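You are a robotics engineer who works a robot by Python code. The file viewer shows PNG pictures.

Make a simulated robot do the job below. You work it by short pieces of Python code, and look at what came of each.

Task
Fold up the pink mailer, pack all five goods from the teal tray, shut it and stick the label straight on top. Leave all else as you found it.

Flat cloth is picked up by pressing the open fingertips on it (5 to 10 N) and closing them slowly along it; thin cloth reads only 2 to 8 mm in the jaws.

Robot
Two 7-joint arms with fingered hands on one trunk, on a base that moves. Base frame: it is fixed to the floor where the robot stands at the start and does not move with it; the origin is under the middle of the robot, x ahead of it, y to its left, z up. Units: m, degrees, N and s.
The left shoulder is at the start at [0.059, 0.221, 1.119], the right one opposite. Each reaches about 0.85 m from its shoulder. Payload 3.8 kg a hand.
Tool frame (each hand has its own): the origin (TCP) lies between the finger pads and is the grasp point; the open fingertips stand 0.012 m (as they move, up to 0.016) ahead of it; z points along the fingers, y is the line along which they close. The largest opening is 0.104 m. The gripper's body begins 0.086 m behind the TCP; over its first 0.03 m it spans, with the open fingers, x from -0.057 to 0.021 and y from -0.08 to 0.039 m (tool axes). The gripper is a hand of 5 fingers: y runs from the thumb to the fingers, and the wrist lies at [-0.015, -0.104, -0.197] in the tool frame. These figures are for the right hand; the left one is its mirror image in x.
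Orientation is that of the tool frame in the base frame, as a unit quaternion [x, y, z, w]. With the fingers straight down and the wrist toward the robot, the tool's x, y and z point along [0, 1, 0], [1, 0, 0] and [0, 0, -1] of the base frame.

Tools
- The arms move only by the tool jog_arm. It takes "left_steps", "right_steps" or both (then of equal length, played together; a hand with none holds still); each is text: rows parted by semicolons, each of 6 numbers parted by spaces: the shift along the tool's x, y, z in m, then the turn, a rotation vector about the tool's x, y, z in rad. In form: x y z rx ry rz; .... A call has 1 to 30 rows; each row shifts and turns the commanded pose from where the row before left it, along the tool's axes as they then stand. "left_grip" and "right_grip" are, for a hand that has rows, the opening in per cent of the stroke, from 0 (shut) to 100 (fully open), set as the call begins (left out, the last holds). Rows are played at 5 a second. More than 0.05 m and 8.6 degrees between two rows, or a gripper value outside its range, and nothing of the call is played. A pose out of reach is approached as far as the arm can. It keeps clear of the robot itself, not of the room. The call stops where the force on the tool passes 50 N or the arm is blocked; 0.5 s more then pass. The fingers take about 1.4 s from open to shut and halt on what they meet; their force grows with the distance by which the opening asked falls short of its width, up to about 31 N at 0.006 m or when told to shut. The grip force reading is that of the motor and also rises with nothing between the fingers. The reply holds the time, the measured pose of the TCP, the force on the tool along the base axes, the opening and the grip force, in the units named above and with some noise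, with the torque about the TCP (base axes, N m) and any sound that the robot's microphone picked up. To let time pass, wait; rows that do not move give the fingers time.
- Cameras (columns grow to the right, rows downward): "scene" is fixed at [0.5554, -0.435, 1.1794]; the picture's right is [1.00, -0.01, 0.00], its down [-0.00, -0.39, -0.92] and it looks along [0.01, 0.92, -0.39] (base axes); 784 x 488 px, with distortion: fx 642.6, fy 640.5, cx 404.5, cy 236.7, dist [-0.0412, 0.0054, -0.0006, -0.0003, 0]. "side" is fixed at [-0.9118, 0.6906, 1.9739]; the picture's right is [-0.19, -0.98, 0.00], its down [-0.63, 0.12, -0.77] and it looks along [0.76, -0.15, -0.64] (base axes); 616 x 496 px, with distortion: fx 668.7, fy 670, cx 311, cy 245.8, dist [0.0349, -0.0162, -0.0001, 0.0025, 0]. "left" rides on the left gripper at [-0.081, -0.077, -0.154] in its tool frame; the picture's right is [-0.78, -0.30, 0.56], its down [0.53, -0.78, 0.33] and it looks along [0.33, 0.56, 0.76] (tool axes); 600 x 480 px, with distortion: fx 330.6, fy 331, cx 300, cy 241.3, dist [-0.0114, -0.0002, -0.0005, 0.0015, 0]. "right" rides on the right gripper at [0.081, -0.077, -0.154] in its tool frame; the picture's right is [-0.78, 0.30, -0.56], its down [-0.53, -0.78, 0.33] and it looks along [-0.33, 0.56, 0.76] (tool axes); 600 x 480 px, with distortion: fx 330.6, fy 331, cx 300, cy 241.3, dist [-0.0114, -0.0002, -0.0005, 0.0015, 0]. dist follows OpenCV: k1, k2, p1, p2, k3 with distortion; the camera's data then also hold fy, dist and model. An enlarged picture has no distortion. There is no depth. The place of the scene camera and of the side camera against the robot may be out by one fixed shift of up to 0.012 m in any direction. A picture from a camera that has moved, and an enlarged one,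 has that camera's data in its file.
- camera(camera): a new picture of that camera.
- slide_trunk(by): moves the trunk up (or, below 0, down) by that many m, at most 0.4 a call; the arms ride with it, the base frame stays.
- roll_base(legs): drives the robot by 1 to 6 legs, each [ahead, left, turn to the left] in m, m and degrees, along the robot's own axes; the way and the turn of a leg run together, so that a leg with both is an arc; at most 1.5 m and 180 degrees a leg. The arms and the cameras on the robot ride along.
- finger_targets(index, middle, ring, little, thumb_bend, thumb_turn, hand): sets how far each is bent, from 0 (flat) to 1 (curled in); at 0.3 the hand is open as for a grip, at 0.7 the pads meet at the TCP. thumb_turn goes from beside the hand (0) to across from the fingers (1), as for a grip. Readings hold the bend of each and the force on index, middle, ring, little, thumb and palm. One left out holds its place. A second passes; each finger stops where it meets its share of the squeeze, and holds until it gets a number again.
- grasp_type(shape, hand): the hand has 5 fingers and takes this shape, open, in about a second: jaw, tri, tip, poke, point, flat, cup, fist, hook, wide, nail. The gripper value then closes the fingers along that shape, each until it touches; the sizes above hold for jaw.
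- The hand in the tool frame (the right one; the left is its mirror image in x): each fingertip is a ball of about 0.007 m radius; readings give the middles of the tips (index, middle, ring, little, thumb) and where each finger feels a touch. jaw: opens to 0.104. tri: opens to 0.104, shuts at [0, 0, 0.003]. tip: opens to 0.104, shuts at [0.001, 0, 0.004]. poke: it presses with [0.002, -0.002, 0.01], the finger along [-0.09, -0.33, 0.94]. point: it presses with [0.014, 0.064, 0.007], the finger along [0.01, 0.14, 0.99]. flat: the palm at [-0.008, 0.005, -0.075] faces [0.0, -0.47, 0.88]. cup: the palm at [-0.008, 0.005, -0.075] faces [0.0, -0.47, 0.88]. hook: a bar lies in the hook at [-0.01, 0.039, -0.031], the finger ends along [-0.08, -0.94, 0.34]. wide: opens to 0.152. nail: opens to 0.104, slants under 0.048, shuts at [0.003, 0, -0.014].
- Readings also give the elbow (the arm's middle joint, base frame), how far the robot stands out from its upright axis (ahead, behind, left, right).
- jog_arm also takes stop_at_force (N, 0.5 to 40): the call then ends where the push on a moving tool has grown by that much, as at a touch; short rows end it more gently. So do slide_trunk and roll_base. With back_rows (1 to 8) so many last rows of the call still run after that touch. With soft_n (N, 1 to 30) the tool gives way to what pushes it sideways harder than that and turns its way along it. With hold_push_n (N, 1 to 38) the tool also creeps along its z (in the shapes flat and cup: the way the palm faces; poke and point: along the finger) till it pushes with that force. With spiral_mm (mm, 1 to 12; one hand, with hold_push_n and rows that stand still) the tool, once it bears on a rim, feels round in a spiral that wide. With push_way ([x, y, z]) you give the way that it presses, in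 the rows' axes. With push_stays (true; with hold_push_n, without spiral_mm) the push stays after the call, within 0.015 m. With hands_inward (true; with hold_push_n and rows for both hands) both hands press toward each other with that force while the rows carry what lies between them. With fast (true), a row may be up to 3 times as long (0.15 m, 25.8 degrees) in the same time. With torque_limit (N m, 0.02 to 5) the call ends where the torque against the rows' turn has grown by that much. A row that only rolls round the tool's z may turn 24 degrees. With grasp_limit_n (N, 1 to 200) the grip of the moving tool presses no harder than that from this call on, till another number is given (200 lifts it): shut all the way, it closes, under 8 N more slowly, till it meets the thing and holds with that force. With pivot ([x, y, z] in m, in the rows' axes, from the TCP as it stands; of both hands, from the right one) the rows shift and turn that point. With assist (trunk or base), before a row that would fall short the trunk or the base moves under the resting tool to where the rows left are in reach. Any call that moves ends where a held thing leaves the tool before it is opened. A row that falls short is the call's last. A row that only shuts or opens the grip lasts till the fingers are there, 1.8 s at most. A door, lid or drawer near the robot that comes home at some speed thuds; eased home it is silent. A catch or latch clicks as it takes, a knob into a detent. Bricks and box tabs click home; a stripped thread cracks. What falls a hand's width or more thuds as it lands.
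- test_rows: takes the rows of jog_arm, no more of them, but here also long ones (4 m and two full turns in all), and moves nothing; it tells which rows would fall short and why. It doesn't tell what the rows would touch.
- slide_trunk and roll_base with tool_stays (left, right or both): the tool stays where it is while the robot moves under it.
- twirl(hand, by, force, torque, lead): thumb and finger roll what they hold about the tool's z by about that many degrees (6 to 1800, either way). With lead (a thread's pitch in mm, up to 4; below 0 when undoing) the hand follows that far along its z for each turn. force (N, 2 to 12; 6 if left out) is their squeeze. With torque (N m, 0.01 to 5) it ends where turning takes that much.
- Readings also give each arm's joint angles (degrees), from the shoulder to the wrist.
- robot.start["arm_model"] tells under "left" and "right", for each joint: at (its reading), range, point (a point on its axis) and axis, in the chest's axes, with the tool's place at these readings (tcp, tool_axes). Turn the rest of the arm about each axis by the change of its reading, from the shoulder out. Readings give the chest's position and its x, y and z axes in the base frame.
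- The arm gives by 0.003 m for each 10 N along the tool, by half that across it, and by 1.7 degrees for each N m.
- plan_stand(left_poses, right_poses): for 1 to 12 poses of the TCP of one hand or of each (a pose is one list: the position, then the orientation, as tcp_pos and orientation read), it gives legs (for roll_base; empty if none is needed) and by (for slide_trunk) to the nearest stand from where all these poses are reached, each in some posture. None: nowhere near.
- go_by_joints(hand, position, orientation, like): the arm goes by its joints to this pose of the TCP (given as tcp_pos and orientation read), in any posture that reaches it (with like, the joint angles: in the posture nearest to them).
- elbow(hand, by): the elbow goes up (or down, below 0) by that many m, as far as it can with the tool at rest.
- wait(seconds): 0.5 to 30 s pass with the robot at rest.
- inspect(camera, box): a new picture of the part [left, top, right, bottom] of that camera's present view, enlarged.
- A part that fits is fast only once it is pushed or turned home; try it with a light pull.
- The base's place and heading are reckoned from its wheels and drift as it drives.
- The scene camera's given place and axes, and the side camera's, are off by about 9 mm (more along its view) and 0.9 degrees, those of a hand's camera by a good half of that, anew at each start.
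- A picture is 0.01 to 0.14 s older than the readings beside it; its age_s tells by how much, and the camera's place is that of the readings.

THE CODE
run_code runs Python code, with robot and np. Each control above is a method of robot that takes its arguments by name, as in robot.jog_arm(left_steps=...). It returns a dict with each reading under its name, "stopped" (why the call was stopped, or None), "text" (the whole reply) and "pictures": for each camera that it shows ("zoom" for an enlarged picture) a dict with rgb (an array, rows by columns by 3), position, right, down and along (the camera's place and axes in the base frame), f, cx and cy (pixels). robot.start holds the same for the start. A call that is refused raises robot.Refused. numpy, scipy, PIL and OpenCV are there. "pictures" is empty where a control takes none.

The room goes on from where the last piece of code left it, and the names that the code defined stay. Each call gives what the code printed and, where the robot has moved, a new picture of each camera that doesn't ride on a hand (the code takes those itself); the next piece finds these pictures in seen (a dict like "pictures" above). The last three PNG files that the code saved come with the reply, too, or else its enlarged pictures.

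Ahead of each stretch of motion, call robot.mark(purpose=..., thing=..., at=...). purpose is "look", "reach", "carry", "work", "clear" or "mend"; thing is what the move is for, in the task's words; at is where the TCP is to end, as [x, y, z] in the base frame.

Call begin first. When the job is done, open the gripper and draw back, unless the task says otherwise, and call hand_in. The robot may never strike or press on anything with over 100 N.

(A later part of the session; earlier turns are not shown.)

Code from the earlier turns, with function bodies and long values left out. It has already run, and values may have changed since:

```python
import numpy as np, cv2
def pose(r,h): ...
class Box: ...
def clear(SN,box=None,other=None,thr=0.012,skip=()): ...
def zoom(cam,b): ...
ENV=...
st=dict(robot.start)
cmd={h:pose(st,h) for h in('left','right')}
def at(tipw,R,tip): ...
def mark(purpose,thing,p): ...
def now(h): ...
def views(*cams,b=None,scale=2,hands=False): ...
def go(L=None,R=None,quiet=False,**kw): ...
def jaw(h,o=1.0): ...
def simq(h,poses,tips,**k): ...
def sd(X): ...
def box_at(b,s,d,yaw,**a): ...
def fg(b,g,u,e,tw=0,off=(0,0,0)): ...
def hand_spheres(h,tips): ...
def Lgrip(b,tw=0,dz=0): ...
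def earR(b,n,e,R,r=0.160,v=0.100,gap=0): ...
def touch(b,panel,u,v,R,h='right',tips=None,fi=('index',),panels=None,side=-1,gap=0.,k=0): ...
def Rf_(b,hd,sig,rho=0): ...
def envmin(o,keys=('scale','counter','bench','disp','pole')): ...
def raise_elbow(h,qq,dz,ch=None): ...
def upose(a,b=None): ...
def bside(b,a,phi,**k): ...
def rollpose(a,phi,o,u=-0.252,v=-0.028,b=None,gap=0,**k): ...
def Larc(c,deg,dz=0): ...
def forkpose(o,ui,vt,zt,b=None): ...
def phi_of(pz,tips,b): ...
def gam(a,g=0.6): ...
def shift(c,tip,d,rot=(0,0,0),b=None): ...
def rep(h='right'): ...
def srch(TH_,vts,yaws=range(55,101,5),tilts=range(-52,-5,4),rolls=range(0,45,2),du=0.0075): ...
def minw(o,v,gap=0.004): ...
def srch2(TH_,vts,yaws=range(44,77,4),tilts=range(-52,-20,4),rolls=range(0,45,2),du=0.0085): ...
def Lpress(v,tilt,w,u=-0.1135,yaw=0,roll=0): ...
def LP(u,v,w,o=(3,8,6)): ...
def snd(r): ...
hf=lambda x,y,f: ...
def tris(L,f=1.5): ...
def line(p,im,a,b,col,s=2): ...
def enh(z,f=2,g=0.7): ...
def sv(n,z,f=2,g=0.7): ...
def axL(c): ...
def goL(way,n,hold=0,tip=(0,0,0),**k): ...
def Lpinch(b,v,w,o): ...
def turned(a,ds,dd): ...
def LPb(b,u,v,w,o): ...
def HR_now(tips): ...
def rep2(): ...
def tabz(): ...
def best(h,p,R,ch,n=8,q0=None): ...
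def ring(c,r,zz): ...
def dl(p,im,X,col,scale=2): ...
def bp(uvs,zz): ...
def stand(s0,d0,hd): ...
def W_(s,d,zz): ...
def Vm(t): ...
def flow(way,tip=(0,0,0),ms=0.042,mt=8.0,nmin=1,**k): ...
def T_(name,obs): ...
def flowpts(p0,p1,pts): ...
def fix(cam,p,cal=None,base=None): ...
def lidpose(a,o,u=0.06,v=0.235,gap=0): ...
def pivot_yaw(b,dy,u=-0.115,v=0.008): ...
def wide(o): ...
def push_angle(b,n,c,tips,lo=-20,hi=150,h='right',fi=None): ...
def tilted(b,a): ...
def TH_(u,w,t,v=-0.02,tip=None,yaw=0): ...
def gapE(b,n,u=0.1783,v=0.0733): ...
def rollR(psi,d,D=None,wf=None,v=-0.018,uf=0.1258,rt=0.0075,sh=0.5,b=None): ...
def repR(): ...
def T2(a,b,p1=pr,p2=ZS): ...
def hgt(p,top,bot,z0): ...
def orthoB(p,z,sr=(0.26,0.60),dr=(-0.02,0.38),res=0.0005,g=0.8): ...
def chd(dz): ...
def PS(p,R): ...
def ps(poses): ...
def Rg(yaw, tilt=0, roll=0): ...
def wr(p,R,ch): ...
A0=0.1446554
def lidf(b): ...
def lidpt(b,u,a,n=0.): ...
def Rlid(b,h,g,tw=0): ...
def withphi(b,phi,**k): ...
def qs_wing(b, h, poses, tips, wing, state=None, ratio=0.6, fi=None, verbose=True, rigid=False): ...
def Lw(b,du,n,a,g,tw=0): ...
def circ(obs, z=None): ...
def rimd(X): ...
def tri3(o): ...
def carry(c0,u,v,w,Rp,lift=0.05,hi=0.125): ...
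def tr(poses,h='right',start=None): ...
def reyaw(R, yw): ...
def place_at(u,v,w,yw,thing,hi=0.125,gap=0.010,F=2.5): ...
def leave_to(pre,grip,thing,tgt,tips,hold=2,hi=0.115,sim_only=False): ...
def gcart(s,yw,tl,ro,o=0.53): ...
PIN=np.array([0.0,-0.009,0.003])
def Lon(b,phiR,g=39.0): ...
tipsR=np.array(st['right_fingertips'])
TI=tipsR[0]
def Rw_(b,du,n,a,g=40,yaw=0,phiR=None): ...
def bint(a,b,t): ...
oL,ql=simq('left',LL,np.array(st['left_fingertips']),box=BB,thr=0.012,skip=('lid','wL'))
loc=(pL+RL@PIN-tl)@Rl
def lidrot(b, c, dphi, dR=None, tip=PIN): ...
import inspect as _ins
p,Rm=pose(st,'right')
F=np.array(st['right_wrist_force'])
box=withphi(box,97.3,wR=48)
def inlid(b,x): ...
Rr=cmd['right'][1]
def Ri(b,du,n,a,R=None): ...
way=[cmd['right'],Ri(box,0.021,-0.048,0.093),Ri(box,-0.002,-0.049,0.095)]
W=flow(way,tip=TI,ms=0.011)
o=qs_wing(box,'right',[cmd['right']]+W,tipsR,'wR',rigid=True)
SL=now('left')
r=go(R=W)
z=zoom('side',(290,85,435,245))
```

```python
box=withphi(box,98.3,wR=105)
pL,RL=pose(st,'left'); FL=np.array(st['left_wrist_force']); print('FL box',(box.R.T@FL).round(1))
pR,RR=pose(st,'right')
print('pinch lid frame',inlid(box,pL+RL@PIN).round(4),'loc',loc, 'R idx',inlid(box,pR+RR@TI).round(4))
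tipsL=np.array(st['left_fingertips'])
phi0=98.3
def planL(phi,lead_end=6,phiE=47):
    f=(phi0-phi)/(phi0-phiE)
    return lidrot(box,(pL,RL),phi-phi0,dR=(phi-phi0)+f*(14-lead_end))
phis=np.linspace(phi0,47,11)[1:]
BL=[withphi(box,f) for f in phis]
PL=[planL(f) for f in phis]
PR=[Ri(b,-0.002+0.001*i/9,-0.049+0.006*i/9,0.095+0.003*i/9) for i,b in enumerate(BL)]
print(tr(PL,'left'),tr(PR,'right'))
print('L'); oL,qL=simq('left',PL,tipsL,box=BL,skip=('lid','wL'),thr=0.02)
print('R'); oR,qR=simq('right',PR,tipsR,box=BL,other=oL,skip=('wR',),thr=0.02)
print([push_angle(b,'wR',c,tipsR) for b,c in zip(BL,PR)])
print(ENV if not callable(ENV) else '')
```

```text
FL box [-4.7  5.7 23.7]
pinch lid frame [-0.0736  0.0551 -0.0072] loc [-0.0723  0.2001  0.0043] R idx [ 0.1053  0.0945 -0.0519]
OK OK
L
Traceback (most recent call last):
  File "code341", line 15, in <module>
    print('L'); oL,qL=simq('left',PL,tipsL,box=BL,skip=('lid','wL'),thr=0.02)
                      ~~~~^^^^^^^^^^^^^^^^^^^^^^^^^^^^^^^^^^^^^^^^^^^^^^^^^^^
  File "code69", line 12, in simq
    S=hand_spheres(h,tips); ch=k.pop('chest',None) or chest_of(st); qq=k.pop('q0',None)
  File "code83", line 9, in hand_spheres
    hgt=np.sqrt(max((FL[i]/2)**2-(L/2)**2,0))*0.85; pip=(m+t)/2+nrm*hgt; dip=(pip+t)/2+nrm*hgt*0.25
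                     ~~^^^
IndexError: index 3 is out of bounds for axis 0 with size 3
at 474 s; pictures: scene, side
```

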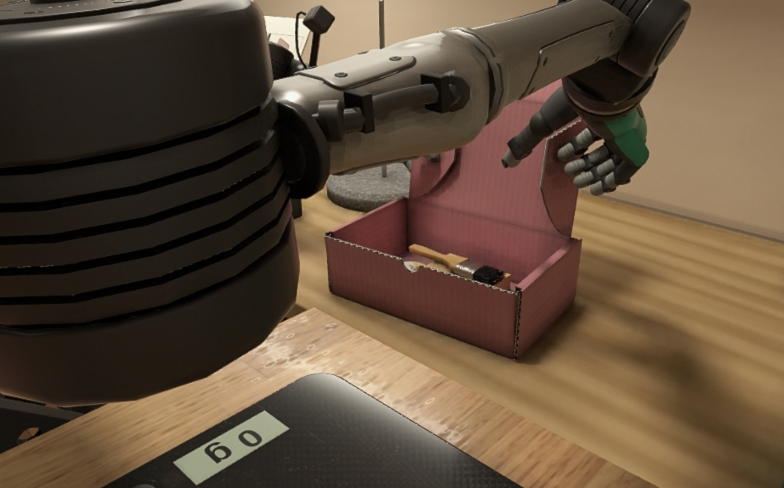

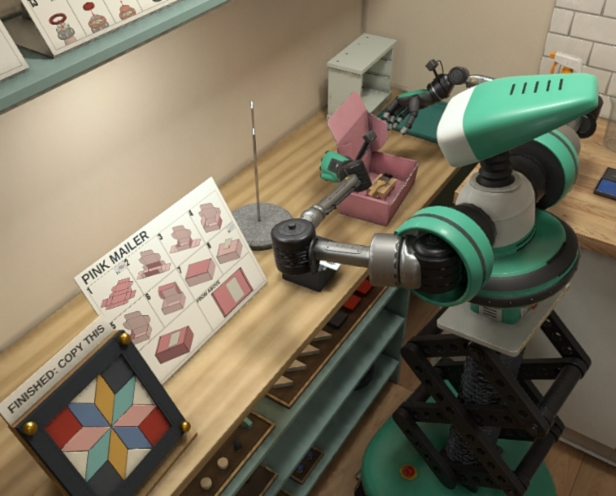

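```python
import linecache,re
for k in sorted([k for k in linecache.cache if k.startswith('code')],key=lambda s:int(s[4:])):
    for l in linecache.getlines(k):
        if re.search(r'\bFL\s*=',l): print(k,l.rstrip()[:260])
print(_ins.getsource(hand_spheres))
```

```text
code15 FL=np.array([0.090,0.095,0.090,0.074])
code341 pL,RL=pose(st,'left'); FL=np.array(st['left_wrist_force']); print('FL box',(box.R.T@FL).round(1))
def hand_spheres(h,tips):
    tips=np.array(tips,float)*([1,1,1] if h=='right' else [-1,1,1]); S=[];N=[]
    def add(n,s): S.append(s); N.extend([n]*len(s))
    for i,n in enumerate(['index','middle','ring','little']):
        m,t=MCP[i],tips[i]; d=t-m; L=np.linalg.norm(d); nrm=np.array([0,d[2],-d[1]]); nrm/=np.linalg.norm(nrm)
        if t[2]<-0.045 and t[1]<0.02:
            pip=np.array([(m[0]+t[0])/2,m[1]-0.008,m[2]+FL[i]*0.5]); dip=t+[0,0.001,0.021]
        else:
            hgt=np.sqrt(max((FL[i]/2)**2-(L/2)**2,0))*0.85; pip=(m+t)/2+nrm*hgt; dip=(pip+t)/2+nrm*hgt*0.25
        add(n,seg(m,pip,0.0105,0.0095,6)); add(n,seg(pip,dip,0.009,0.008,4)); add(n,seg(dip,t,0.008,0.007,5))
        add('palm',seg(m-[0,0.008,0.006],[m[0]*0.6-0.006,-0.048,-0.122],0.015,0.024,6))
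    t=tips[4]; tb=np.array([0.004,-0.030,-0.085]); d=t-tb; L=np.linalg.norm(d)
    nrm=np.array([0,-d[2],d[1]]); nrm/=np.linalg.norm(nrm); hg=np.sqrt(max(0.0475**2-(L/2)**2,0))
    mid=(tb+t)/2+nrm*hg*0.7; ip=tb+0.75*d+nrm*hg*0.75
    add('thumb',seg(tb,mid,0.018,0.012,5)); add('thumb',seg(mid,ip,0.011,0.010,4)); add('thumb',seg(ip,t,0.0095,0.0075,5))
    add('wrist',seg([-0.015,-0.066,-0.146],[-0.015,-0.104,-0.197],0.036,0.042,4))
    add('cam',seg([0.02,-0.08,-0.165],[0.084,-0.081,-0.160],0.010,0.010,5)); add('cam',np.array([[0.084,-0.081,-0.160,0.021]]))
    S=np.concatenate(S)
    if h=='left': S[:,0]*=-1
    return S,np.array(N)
at 474 s; pictures: none, as the robot has not moved
```

```python
FL=np.array([0.090,0.095,0.090,0.074])
print('L'); oL,qL=simq('left',PL,tipsL,box=BL,skip=('lid','wL'),thr=0.02)
print('R'); oR,qR=simq('right',PR,tipsR,box=BL,other=oL,skip=('wR',),thr=0.02)
print([push_angle(b,'wR',c,tipsR) for b,c in zip(BL,PR)])
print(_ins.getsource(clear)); print(ENV.keys() if hasattr(ENV,'keys') else ENV)
print('L wrist end', (PL[-1][0]+PL[-1][1]@np.array([0.015,-0.104,-0.197])).round(3))
```

```text
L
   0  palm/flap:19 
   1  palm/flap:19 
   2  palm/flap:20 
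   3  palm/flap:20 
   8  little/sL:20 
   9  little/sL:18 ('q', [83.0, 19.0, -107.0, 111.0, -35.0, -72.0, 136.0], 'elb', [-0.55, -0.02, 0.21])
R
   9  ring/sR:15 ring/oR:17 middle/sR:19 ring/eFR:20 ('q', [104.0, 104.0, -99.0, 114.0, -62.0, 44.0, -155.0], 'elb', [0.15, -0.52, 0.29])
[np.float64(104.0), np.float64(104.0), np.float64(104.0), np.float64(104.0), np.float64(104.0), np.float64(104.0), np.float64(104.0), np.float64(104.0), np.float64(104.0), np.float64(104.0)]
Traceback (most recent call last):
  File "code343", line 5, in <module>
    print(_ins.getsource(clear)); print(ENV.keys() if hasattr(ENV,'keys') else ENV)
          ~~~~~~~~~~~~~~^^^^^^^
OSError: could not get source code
at 474 s; pictures: none, as the robot has not moved
```

```python
print(ENV)
print([j['range'] for j in robot.start['arm_model']['left']['joints']] if 'joints' in robot.start['arm_model']['left'] else robot.start['arm_model']['left'])
for c in (PL[0],PL[4],PL[-1]):
    w=c[0]+c[1]@np.array([0.015,-0.104,-0.197]); print('wrist',w.round(3),sd(w),box.inv(w).round(3))
S,N=oL[-1]; k=np.argsort(S[:,2]-S[:,3])[:12]; 
for i in k: print(N[i],box.inv(S[i,:3]).round(3),S[i,3].round(3))
print(box.inv([0.3157,0.3634,0.897]))
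```

```text
{'bench': <function <lambda> at 0x7f6d4cbd0220>, 'counter': <function <lambda> at 0x7f6d4cbd0540>, 'scale': <function <lambda> at 0x7f6d4cbd0040>, 'wall': <function <lambda> at 0x7f6d4cbd00e0>, 'wall2': <function <lambda> at 0x7f6d4c4e2160>, 'pole': <function <lambda> at 0x7f6d4cbd1d00>, 'polebase': <function <lambda> at 0x7f6d4cbd3240>, 'disp': <function <lambda> at 0x7f6d4cbd32e0>, 'shelf': <function <lambda> at 0x7f6d4cbd3420>, 'tray': <function rimd at 0x7f6d4c5c2840>}
{'at': [19.45, 58.65, 30.44, 121.81, 65.75, -103.41, 13.44], 'range': [[-66.0, 170.0], [-23.0, 147.0], [-147.0, 147.0], [2.0, 144.0], [-164.0, 164.0], [-115.0, 115.0], [-172.0, 172.0]], 'point': [[0.0397, 0.152, 0.0002], [0.0397, 0.221, 0.0002], [0.0549, 0.2958, -0.0427], [0.1101, 0.4782, -0.1224], [0.1749, 0.48, -0.0347], [0.2813, 0.4296, 0.1547], [0.3214, 0.4296, 0.1171]], 'axis': [[0.0, -1.0, -0.0001], [0.9428, 0.0, 0.3333], [-0.1734, -0.8541, 0.4904], [0.7231, -0.4485, -0.5254], [-0.4768, 0.2262, -0.8494], [-0.1587, -0.9726, -0.1699], [-0.7304, -0.0001, 0.683]], 'slides': [False, False, False, False, False, False, False], 'tcp': [0.4181, 0.4146, -0.0216], 'tool_axes': [[-0.0001, 1.0, 0.0001], [0.9851, 0.0001, 0.1722], [0.1722, 0.0001, -0.9851]]}
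wrist [0.401 0.318 1.047] [[-0.291   0.0739]] [[-0.245 -0.036  0.223]]
wrist [0.376 0.284 1.007] [[-0.2867  0.0317]] [[-0.245 -0.079  0.183]]
wrist [0.357 0.258 0.941] [[-0.2834 -0.0003]] [[-0.245 -0.111  0.116]]
wrist [[-0.245 -0.111  0.116]] 0.042
wrist [[-0.231 -0.095  0.119]] 0.04
wrist [[-0.217 -0.08   0.121]] 0.038
fore [[-0.245 -0.111  0.116]] 0.03
wrist [[-0.203 -0.064  0.123]] 0.036
palm [[-0.195 -0.03   0.118]] 0.024
fore [[-0.274 -0.1    0.124]] 0.03
thumb [[-0.086  0.003  0.107]] 0.01
little [[-0.111  0.055  0.104]] 0.007
ring [[-0.093  0.05   0.104]] 0.007
thumb [[-0.086  0.003  0.107]] 0.01
thumb [[-0.092 -0.001  0.109]] 0.01
[[-0.3412 -0.0504  0.0727]]
at 474 s; pictures: none, as the robot has not moved
```

```python
F0=np.array(st['left_wrist_force'])
cmd['left']=(pL,RL)
def Fdes(phi): return box.R@np.array([-2.3,np.interp(phi,[60,75,90,98],[0,1,2.8,4]),np.interp(phi,[47,60,78,84,90,98.3],[5,6.5,9,11,16,23.7])])
def Lphi(phi): 
    c=planL(phi); return (c[0]+(F0-Fdes(phi))*0.0005,c[1])
def Rphi(phi):
    f=(phi0-phi)/(phi0-47); return Ri(withphi(box,phi),-0.0012,-0.050+0.007*f,0.095+0.003*f)
ph=[96.5,93.5,89.5,85,81,78]
mark('work','lid of the pink mailer',Lphi(47)[0])
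r=go(L=[Lphi(f) for f in ph],R=[Rphi(f) for f in ph])
print('F L box',(box.R.T@np.array(st['left_wrist_force'])).round(1),'R',(box.R.T@np.array(st['right_wrist_force'])).round(1))
V=views('scene','right',b=withphi(box,78))
z=zoom('side',(290,85,435,245)); sv('z_side.png',z)
```

```text
t 475.3 stopped: None
  left {'tcp_pos': [0.5957, 0.2974, 0.9562], 'wrist_force': [0.5, 3.8, 14.7], 'torque': [0.13, -0.14, -0.08], 'width': 0.0001, 'finger forces': [20.1, 11.3, 2.6, 0.0, 27.8, 0.0]}
  right {'tcp_pos': [0.6835, 0.1226, 0.986], 'wrist_force': [0.7, -1.5, -0.1], 'torque': [-0.03, 0.0, -0.09], 'width': 0.0576, 'finger forces': [1.9, 0.0, 0.1, 0.1, 0.0, 0.0]}
  + left_touch [[-0.0083, 0.0018, 0.0052], [0.0117, -0.0026, 0.0049], [0.0266, -0.0049, -0.0004], None, [-0.0082, -0.0068, 0.0011]]
  + right_touch [[0.0087, 0.0386, 0.0117], None, None, None, None]
  + left joints allow a turn about the tool's z of [60.0, -120.0]
  + right joints allow a turn about the tool's z of [150.0, -10.0]
  err left [-0.9 -2.1 -6.9] 0.8 elbow [0.1555, 0.5233, 1.0614] [88.4, 23.2, -96.1, 112.1, -1.5, -61.3, 134.7]
  err right [ 0.1  0.8 -0.3] 0.7 elbow [0.4602, -0.2919, 1.1162] [105.4, 97.8, -93.7, 110.4, -64.1, 47.7, -148.2]
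F L box [-1.8  3.4 14.7] R [ 1.4 -0.8 -0.1]
at 475 s; pictures: scene, side, v_scene.png, v_right.png, z_side.png
```

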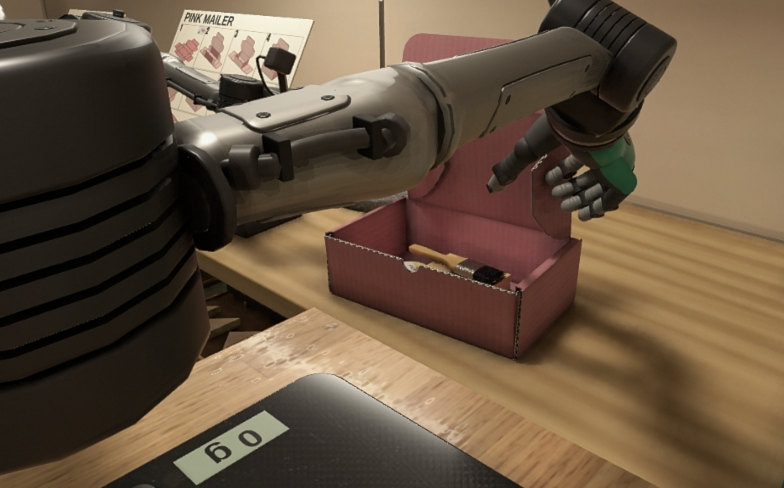

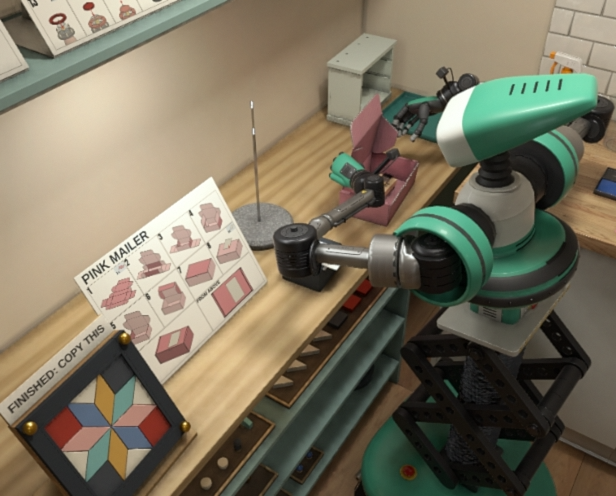

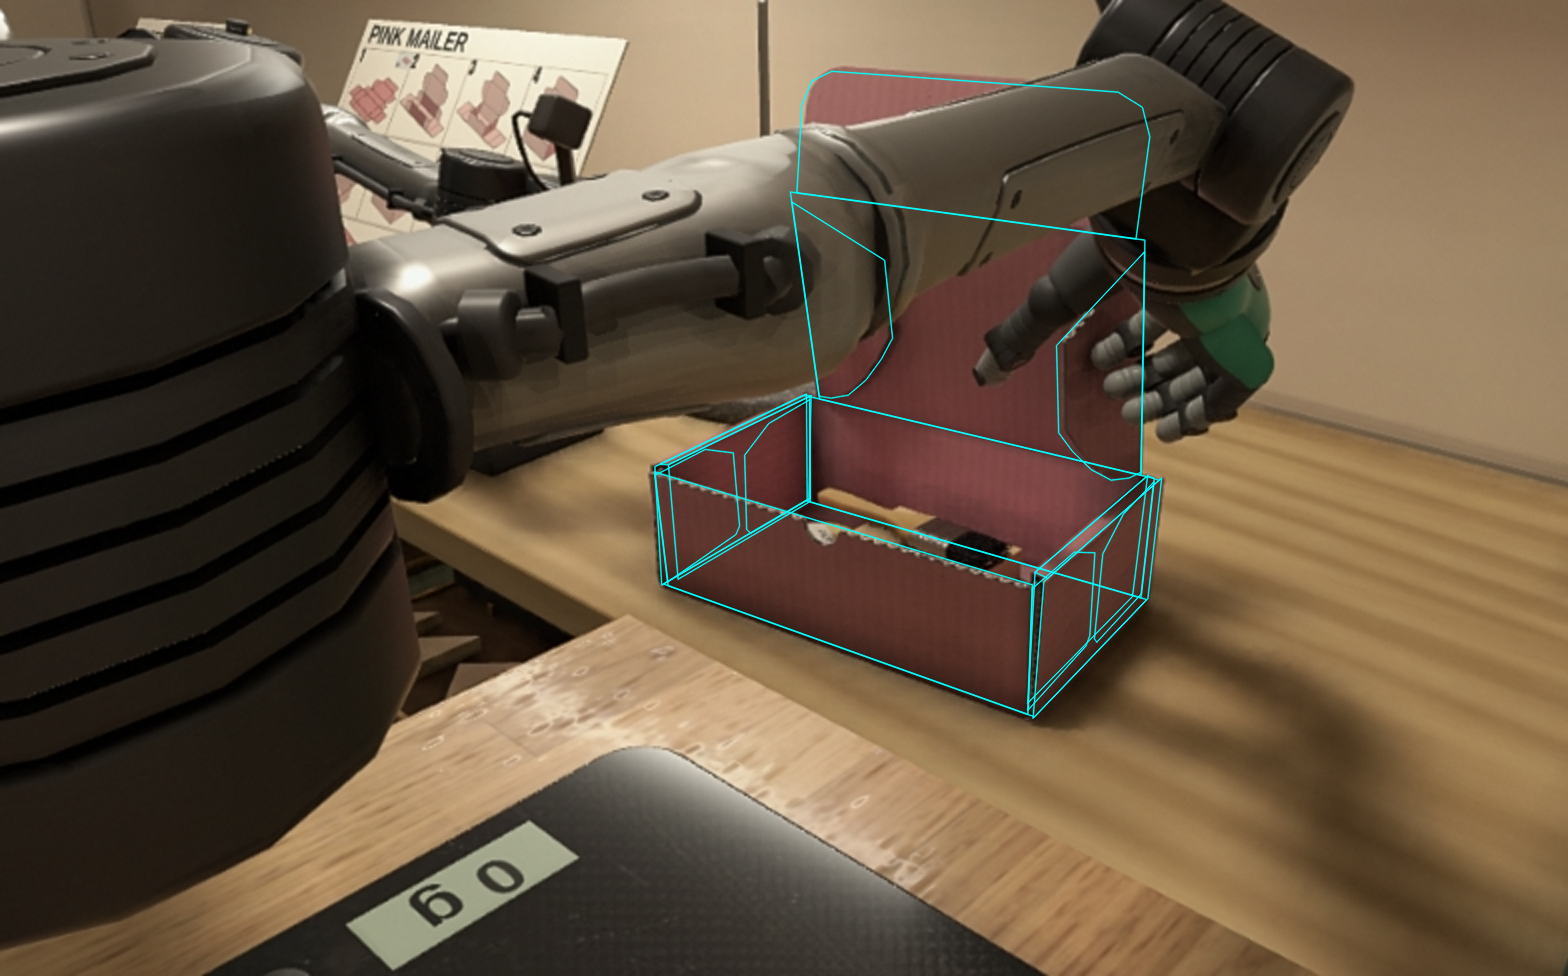

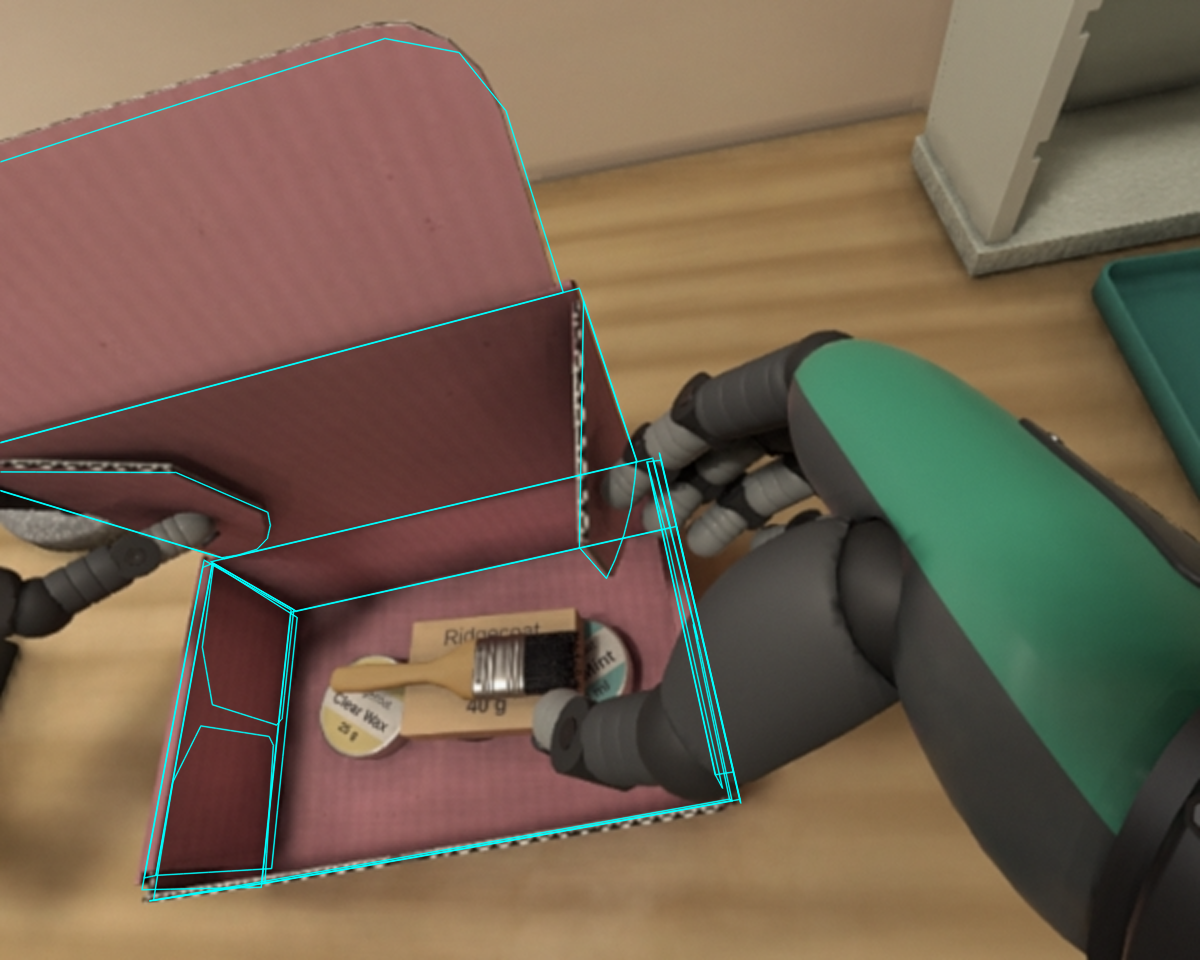

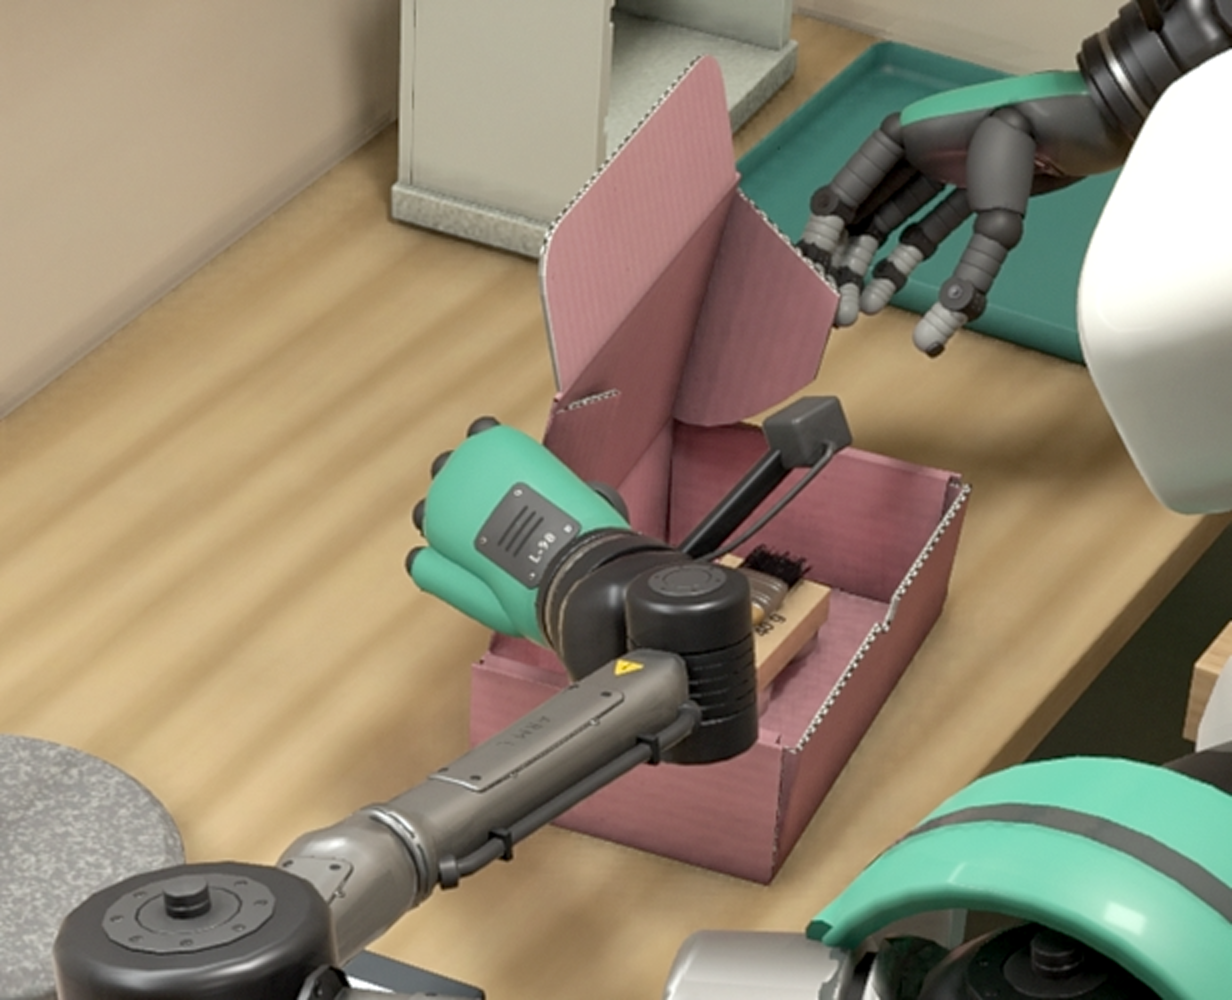

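```python
def Lphi(phi,extra=0.003): 
    c=planL(phi); U_,A_,N_=lidf(withphi(box,phi)); return (c[0]+(F0-Fdes(phi))*0.0005+A_*extra,c[1])
ph=[75,71,66.5,62,59]
r=go(L=[Lphi(f,e) for f,e in zip(ph,[0.001,0.002,0.003,0.003,0.003])],R=[Rphi(f) for f in ph])
print('F L box',(box.R.T@np.array(st['left_wrist_force'])).round(1),'R',(box.R.T@np.array(st['right_wrist_force'])).round(1))
V=views('scene','right',b=withphi(box,59))
z=zoom('side',(280,85,435,275)); sv('z_side.png',z)
```

```text
t 476.8 stopped: None
  left {'tcp_pos': [0.5854, 0.2812, 0.95], 'wrist_force': [0.0, 3.6, 8.6], 'torque': [0.23, -0.09, -0.05], 'width': 0.0001, 'finger forces': [18.6, 11.9, 3.5, 0.0, 26.9, 0.0]}
  right {'tcp_pos': [0.6708, 0.1043, 0.9633], 'wrist_force': [1.0, -1.5, 0.2], 'torque': [-0.01, -0.04, -0.08], 'width': 0.0573, 'finger forces': [1.9, 0.1, 0.1, 0.0, 0.1, 0.0]}
  + left_touch [[-0.0083, 0.0009, 0.0051], [0.0109, -0.0024, 0.0054], [0.0272, -0.0034, -0.0012], None, [-0.0083, -0.0074, 0.0018]]
  + right_touch [[0.0105, 0.0384, 0.0126], None, None, None, None]
  + left joints allow a turn about the tool's z of [200.0, -130.0]
  + right joints allow a turn about the tool's z of [160.0, -10.0]
  err left [ -0.2  -3.2 -10. ] 0.9 elbow [0.164, 0.5153, 1.0441] [85.4, 20.9, -101.9, 113.2, -21.3, -68.6, 134.7]
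  err right [0.6 0.6 0.4] 0.7 elbow [0.4398, -0.3038, 1.1079] [110.0, 102.4, -101.3, 113.5, -64.5, 46.2, -151.3]
F L box [-2.1  2.9  8.6] R [ 1.7 -0.6  0.2]
at 477 s; pictures: scene, side, v_scene.png, v_right.png, z_side.png
```

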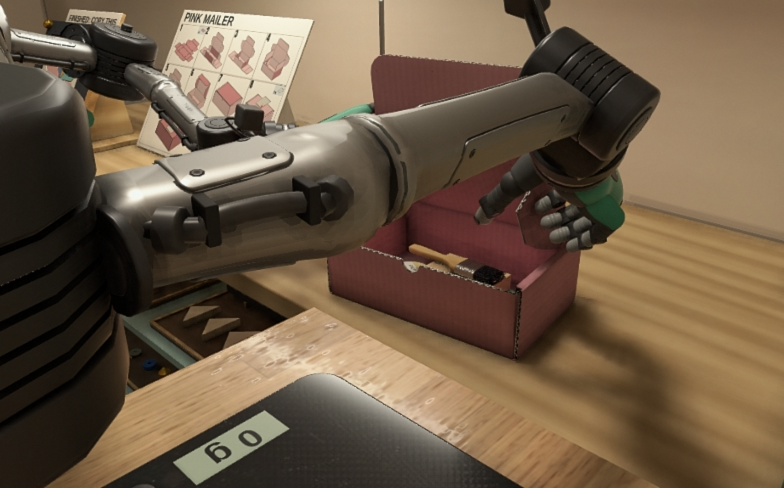

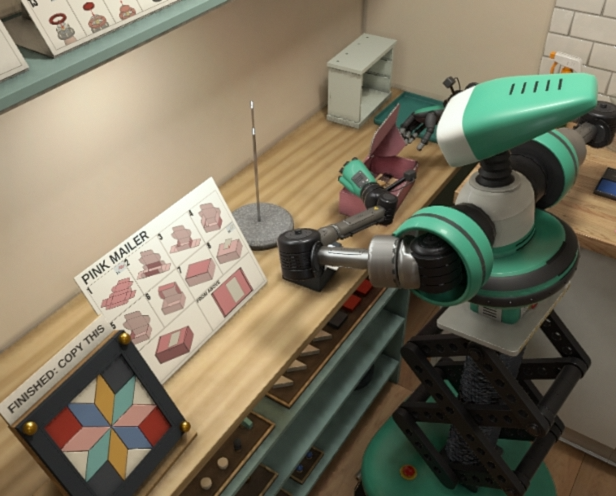

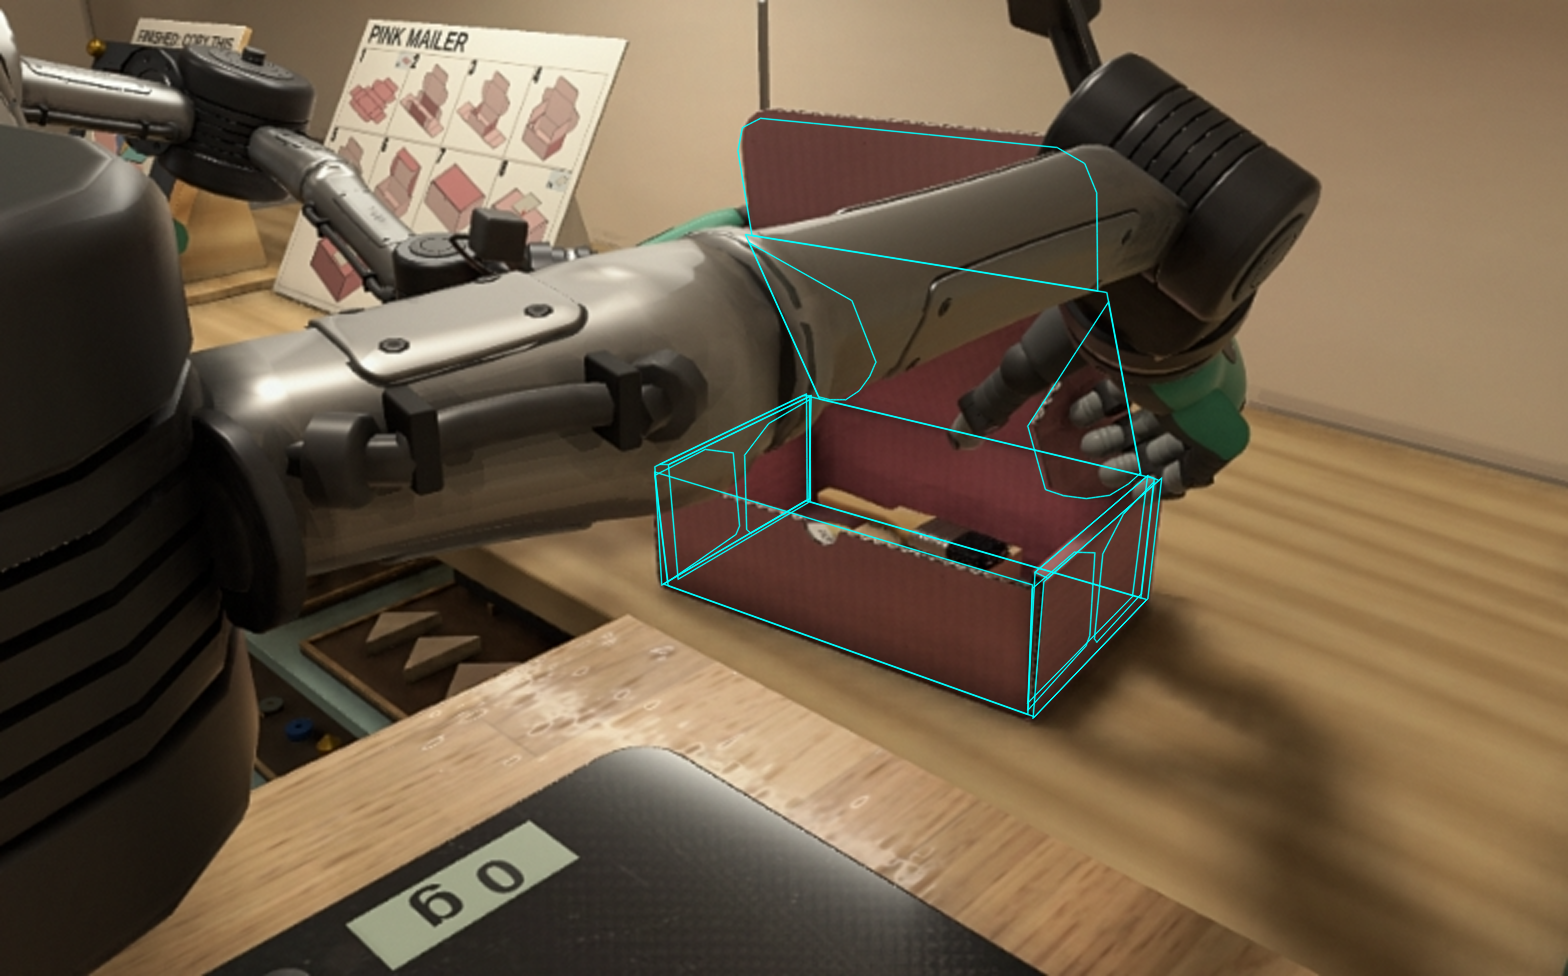

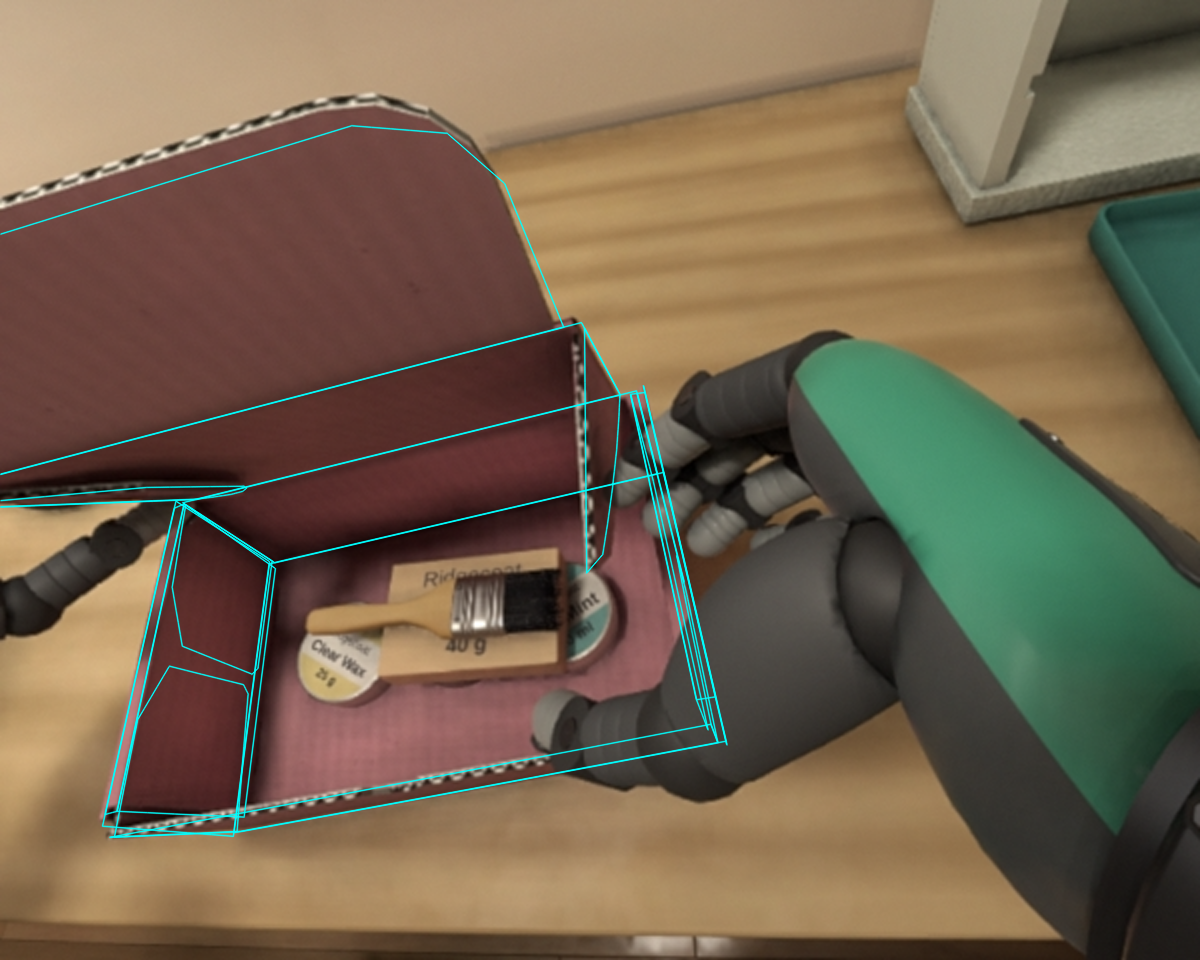

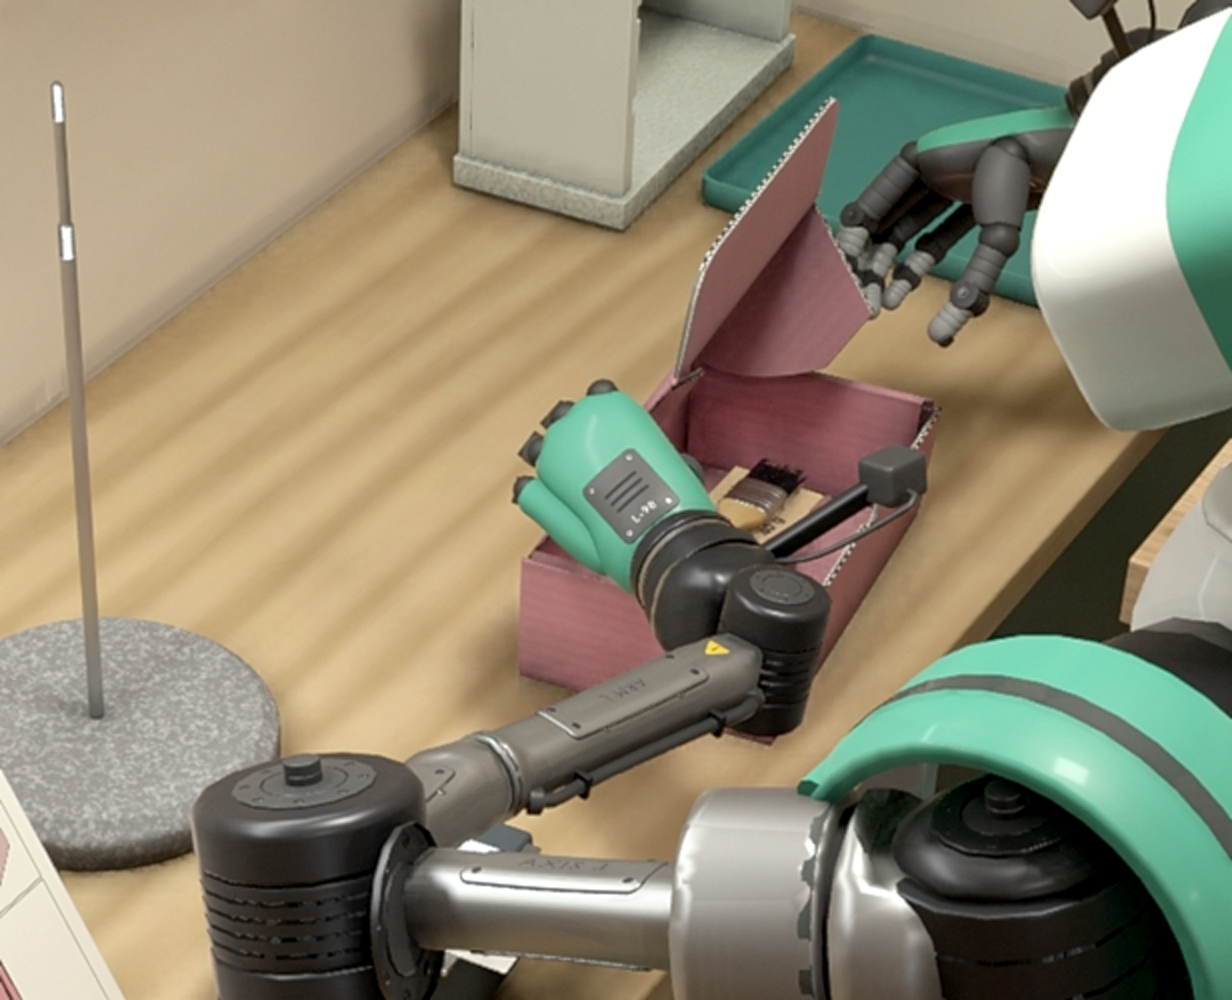

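```python
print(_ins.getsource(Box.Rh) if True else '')
b47=withphi(box,47,wR=90)
Lend=planL(47); SL47=simq('left',PL,tipsL,verbose=False)[0][-1]
tips90=np.array(jaw('right',90)); TH=tips90[4]; print(tips90.round(4))
def flappt(b,u,s,n=0.):
    R,t=b.T('flap'); C=lidpt(b,u,0.1385,-0.0015); return C+R[:,1]*s-R[:,2]*(n+0.0015)
print(box.inv(flappt(b47,0,0.069)),box.inv(b47.pt('flap',0,0.350,-0.003)))
def thumb_on(b,th,s,tilt,u=0.0,gap=0.,yaw=90,roll=0,tips=None):
    tips=tips90 if tips is None else tips
    return at(flappt(b.copy(flap=th),u,s,0.009+gap),b.Rh(yaw,tilt,roll),tips[4])
for th,s,tl in[(-19,0.058,-5),(0,0.058,-5),(25,0.056,-5),(50,0.053,-5),(75,0.049,-7),(90,0.046,-11),(105,0.042,-18)]:
    c=thumb_on(b47,th,s,tl); bb=b47.copy(flap=th)
    print(th,'tcp',box.inv(c[0]).round(3),'push',push_angle(b47,'flap',c,tips90,fi=['thumb']),'idx',inlid(b47,c[0]+c[1]@tips90[0]).round(3))
    _=simq('right',[c],tips90,box=bb,other=SL47,thr=0.02)
```

```text
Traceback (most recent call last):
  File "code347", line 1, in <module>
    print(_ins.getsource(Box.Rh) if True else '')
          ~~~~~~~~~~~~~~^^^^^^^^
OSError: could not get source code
at 477 s; pictures: none, as the robot has not moved
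```

```python
b47=withphi(box,47,wR=90)
Lend=planL(47); SL47=simq('left',PL,tipsL,verbose=False)[0][-1]
tips90=np.array(jaw('right',90)); TH=tips90[4]; print(tips90.round(4))
print((box.R.T@box.Rh(90,-18,0)).round(2))
def flappt(b,u,s,n=0.):
    R,t=b.T('flap'); C=lidpt(b,u,0.1385,-0.0015); return C+R[:,1]*s-R[:,2]*(n+0.0015)
print(box.inv(flappt(b47,0,0.069)),box.inv(b47.pt('flap',0,0.350,-0.003)),A0)
def thumb_on(b,th,s,tilt,u=0.0,gap=0.,yaw=90,roll=0,tips=None):
    tips=tips90 if tips is None else tips
    return at(flappt(b.copy(flap=th),u,s,0.009+gap),b.Rh(yaw,tilt,roll),tips[4])
for th,s,tl in[(-19,0.058,-5),(0,0.058,-5),(25,0.056,-5),(50,0.053,-5),(75,0.049,-7),(90,0.046,-11),(105,0.042,-18)]:
    c=thumb_on(b47,th,s,tl); bb=b47.copy(flap=th)
    print(th,'tcp',box.inv(c[0]).round(3),'push',push_angle(b47,'flap',c,tips90,lo=-30,fi=['thumb']),'idx',inlid(b47,c[0]+c[1]@tips90[0]).round(3))
    _=simq('right',[c],tips90,box=bb,other=SL47,thr=0.02)
```

```text
[[   0.006    4.687 -128.246]
 [  -0.011    4.687 -128.156]
 [  -0.117    4.688 -128.16 ]
 [  -0.132    4.24  -128.802]
 [   0.      -4.688 -128.247]]
[[-1.    0.   -0.  ]
 [ 0.    0.95 -0.31]
 [ 0.   -0.31 -0.95]]
[[ 0.     -0.0508  0.2386]] [[-0.     -0.0485  0.2372]] 0.1446554
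Traceback (most recent call last):
  File "code348", line 13, in <module>
    print(th,'tcp',box.inv(c[0]).round(3),'push',push_angle(b47,'flap',c,tips90,lo=-30,fi=['thumb']),'idx',inlid(b47,c[0]+c[1]@tips90[0]).round(3))
                                                 ~~~~~~~~~~^^^^^^^^^^^^^^^^^^^^^^^^^^^^^^^^^^^^^^^^^
  File "code233", line 15, in push_angle
    if (b.copy(**{n:e}).dist(n,S[:,:3])-S[:,3]+0.001).min()<0: return e+1
        ~~~~~~~~~~~~~~~~~~~~^^^^^^^^^^^
ValueError: operands could not be broadcast together with shapes (14,) (3,)
at 477 s; pictures: none, as the robot has not moved
```

```python
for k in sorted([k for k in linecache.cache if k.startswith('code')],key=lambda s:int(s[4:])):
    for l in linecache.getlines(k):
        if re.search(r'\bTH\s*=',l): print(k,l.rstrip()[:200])
import types,builtins
used=set()
def names(co):
    import dis
    for i in dis.get_instructions(co):
        if i.opname=='LOAD_GLOBAL': used.add(i.argval)
    for c in co.co_consts:
        if isinstance(c,types.CodeType): names(c)
G=dict(globals())
for k,v in G.items():
    if isinstance(v,types.FunctionType) and v.__globals__ is globals(): names(v.__code__)
for k,v in vars(Box).items():
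    if isinstance(v,types.FunctionType): names(v.__code__)
    if isinstance(v,property): names(v.fget.__code__)
for v in ENV.values(): names(v.__code__)
print(sorted(n for n in used if n in G and not callable(G[n]) and not isinstance(G[n],types.ModuleType)))
```

```text
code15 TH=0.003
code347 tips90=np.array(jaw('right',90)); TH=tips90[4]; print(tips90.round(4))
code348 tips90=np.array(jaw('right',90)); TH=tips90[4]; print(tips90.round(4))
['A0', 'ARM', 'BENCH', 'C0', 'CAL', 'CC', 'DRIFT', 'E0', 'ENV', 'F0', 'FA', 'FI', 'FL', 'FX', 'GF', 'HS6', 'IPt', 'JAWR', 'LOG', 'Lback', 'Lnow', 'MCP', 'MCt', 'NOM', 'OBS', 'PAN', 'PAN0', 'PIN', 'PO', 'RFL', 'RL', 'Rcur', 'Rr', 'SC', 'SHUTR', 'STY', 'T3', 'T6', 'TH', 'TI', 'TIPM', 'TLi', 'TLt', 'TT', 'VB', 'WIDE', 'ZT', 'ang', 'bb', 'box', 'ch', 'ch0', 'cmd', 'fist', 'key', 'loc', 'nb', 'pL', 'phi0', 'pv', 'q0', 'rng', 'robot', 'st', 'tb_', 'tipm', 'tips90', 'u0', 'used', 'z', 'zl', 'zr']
at 477 s; pictures: none, as the robot has not moved
```

```python
TH=0.003
tips90=np.array(jaw('right',0.9)); THB=tips90[4]; print(tips90.round(4))
for th,s,tl in[(-19,0.058,-5),(0,0.058,-5),(25,0.056,-5),(50,0.053,-5),(75,0.049,-7),(90,0.046,-11),(105,0.042,-18)]:
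    c=thumb_on(b47,th,s,tl); b_=b47.copy(flap=th)
    print(th,'tcp',box.inv(c[0]).round(3),'push',push_angle(b47,'flap',c,tips90,lo=-30,fi=['thumb']),'idx',inlid(b47,c[0]+c[1]@tips90[0]).round(3))
    _=simq('right',[c],tips90,box=b_,other=SL47,thr=0.02)
```

```text
[[ 0.006   0.0538  0.0045]
 [-0.011   0.0538  0.0054]
 [-0.0279  0.0548  0.0014]
 [-0.0429  0.0523 -0.0169]
 [ 0.     -0.0548  0.0035]]
-19 tcp [[-0.     0.017  0.231]] push -20.0 idx [-0.006  0.109  0.099]
   0  thumb/flap:0 ('q', [117.0, 67.0, -86.0, 113.0, -93.0, 79.0, -148.0], 'elb', [0.16, -0.35, 0.34])
0 tcp [[-0.    -0.001  0.223]] push 0.0 idx [-0.006  0.115  0.081]
   0  thumb/flap:0 ('q', [117.0, 71.0, -85.0, 117.0, -93.0, 79.0, -147.0], 'elb', [0.17, -0.36, 0.33])
25 tcp [[-0.    -0.017  0.205]] push 24.0 idx [-0.006  0.112  0.056]
   0  thumb/flap:0 ('q', [115.0, 75.0, -86.0, 121.0, -94.0, 77.0, -146.0], 'elb', [0.17, -0.38, 0.33])
50 tcp [[-0.    -0.022  0.182]] push 49.0 idx [-0.006  0.099  0.037]
   0  thumb/flap:0 ('q', [113.0, 77.0, -88.0, 124.0, -97.0, 74.0, -145.0], 'elb', [0.17, -0.39, 0.32])
75 tcp [[-0.    -0.017  0.158]] push 74.0 idx [-0.006  0.077  0.023]
   0  thumb/flap:0 middle/lid:14 index/lid:14 ring/lid:17 ('q', [112.0, 75.0, -90.0, 123.0, -98.0, 73.0, -145.0], 'elb', [0.17, -0.38, 0.32])
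90 tcp [[-0.    -0.01   0.144]] push 89.0 idx [-0.006  0.061  0.016]
   0  thumb/flap:0 middle/lid:6 index/lid:7 ring/lid:10 ('q', [111.0, 72.0, -92.0, 119.0, -97.0, 74.0, -146.0], 'elb', [0.17, -0.36, 0.32])
105 tcp [[-0.    -0.002  0.132]] push 104.0 idx [-0.006  0.042  0.007]
   0  middle/lid:-2 index/lid:-2 thumb/flap:0 ring/lid:2 thumb/lid:6 little/lid:16 ('q', [111.0, 65.0, -93.0, 111.0, -93.0, 78.0, -148.0], 'elb', [0.16, -0.33, 0.32])
at 477 s; pictures: none, as the robot has not moved
```

```python
c47=Rphi(47)
print('thumb now',box.inv(c47[0]+c47[1]@np.array(tipsR[4])).round(3),'idx',box.inv(c47[0]+c47[1]@TI).round(3),(box.R.T@c47[1]).round(2))
from scipy.spatial.transform import Rotation as Rot_, Slerp
def rmix(Ra,Rb,f): return Slerp([0,1],Rot_.from_matrix([Ra,Rb]))(f).as_matrix()
Rs=box.Rh(90,-5,0)
cs=thumb_on(b47,-19,0.058,-5,gap=0.010)
def tw(b,u,v,w,R): return at(b.P(u,v,w),R,THB)
def transit(b,c0):
    th0=b.inv(c0[0]+c0[1]@THB)[0]
    return [c0,tw(b,*(th0+[0.028,0.008,0.018]),rmix(c0[1],Rs,0.12)),tw(b,0.132,-0.070,0.185,rmix(c0[1],Rs,0.5)),tw(b,0.118,-0.028,0.238,rmix(c0[1],Rs,0.85)),tw(b,0.06,-0.018,0.243,Rs),thumb_on(b,-19,0.058,-5,gap=0.010,u=0.006)]
Wt=flow(transit(b47,c47),tip=THB,ms=0.03)
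print(len(Wt))
_=simq('right',Wt,tips90,box=b47,other=SL47,thr=0.02,q0=qR)
```

```text
thumb now [[ 0.081 -0.095  0.124]] idx [[ 0.106 -0.026  0.117]] [[-0.6   0.4  -0.69]
 [ 0.38  0.9   0.19]
 [ 0.7  -0.15 -0.7 ]]
14
   0  index/wR:10 
   1  index/wR:20 
   7  thumb/flap:17 
   8  thumb/flap:19 
   12  thumb/flap:17 
   13  thumb/flap:10 ('q', [118.0, 66.0, -86.0, 110.0, -92.0, 79.0, -149.0], 'elb', [0.16, -0.34, 0.34])
at 477 s; pictures: none, as the robot has not moved
```

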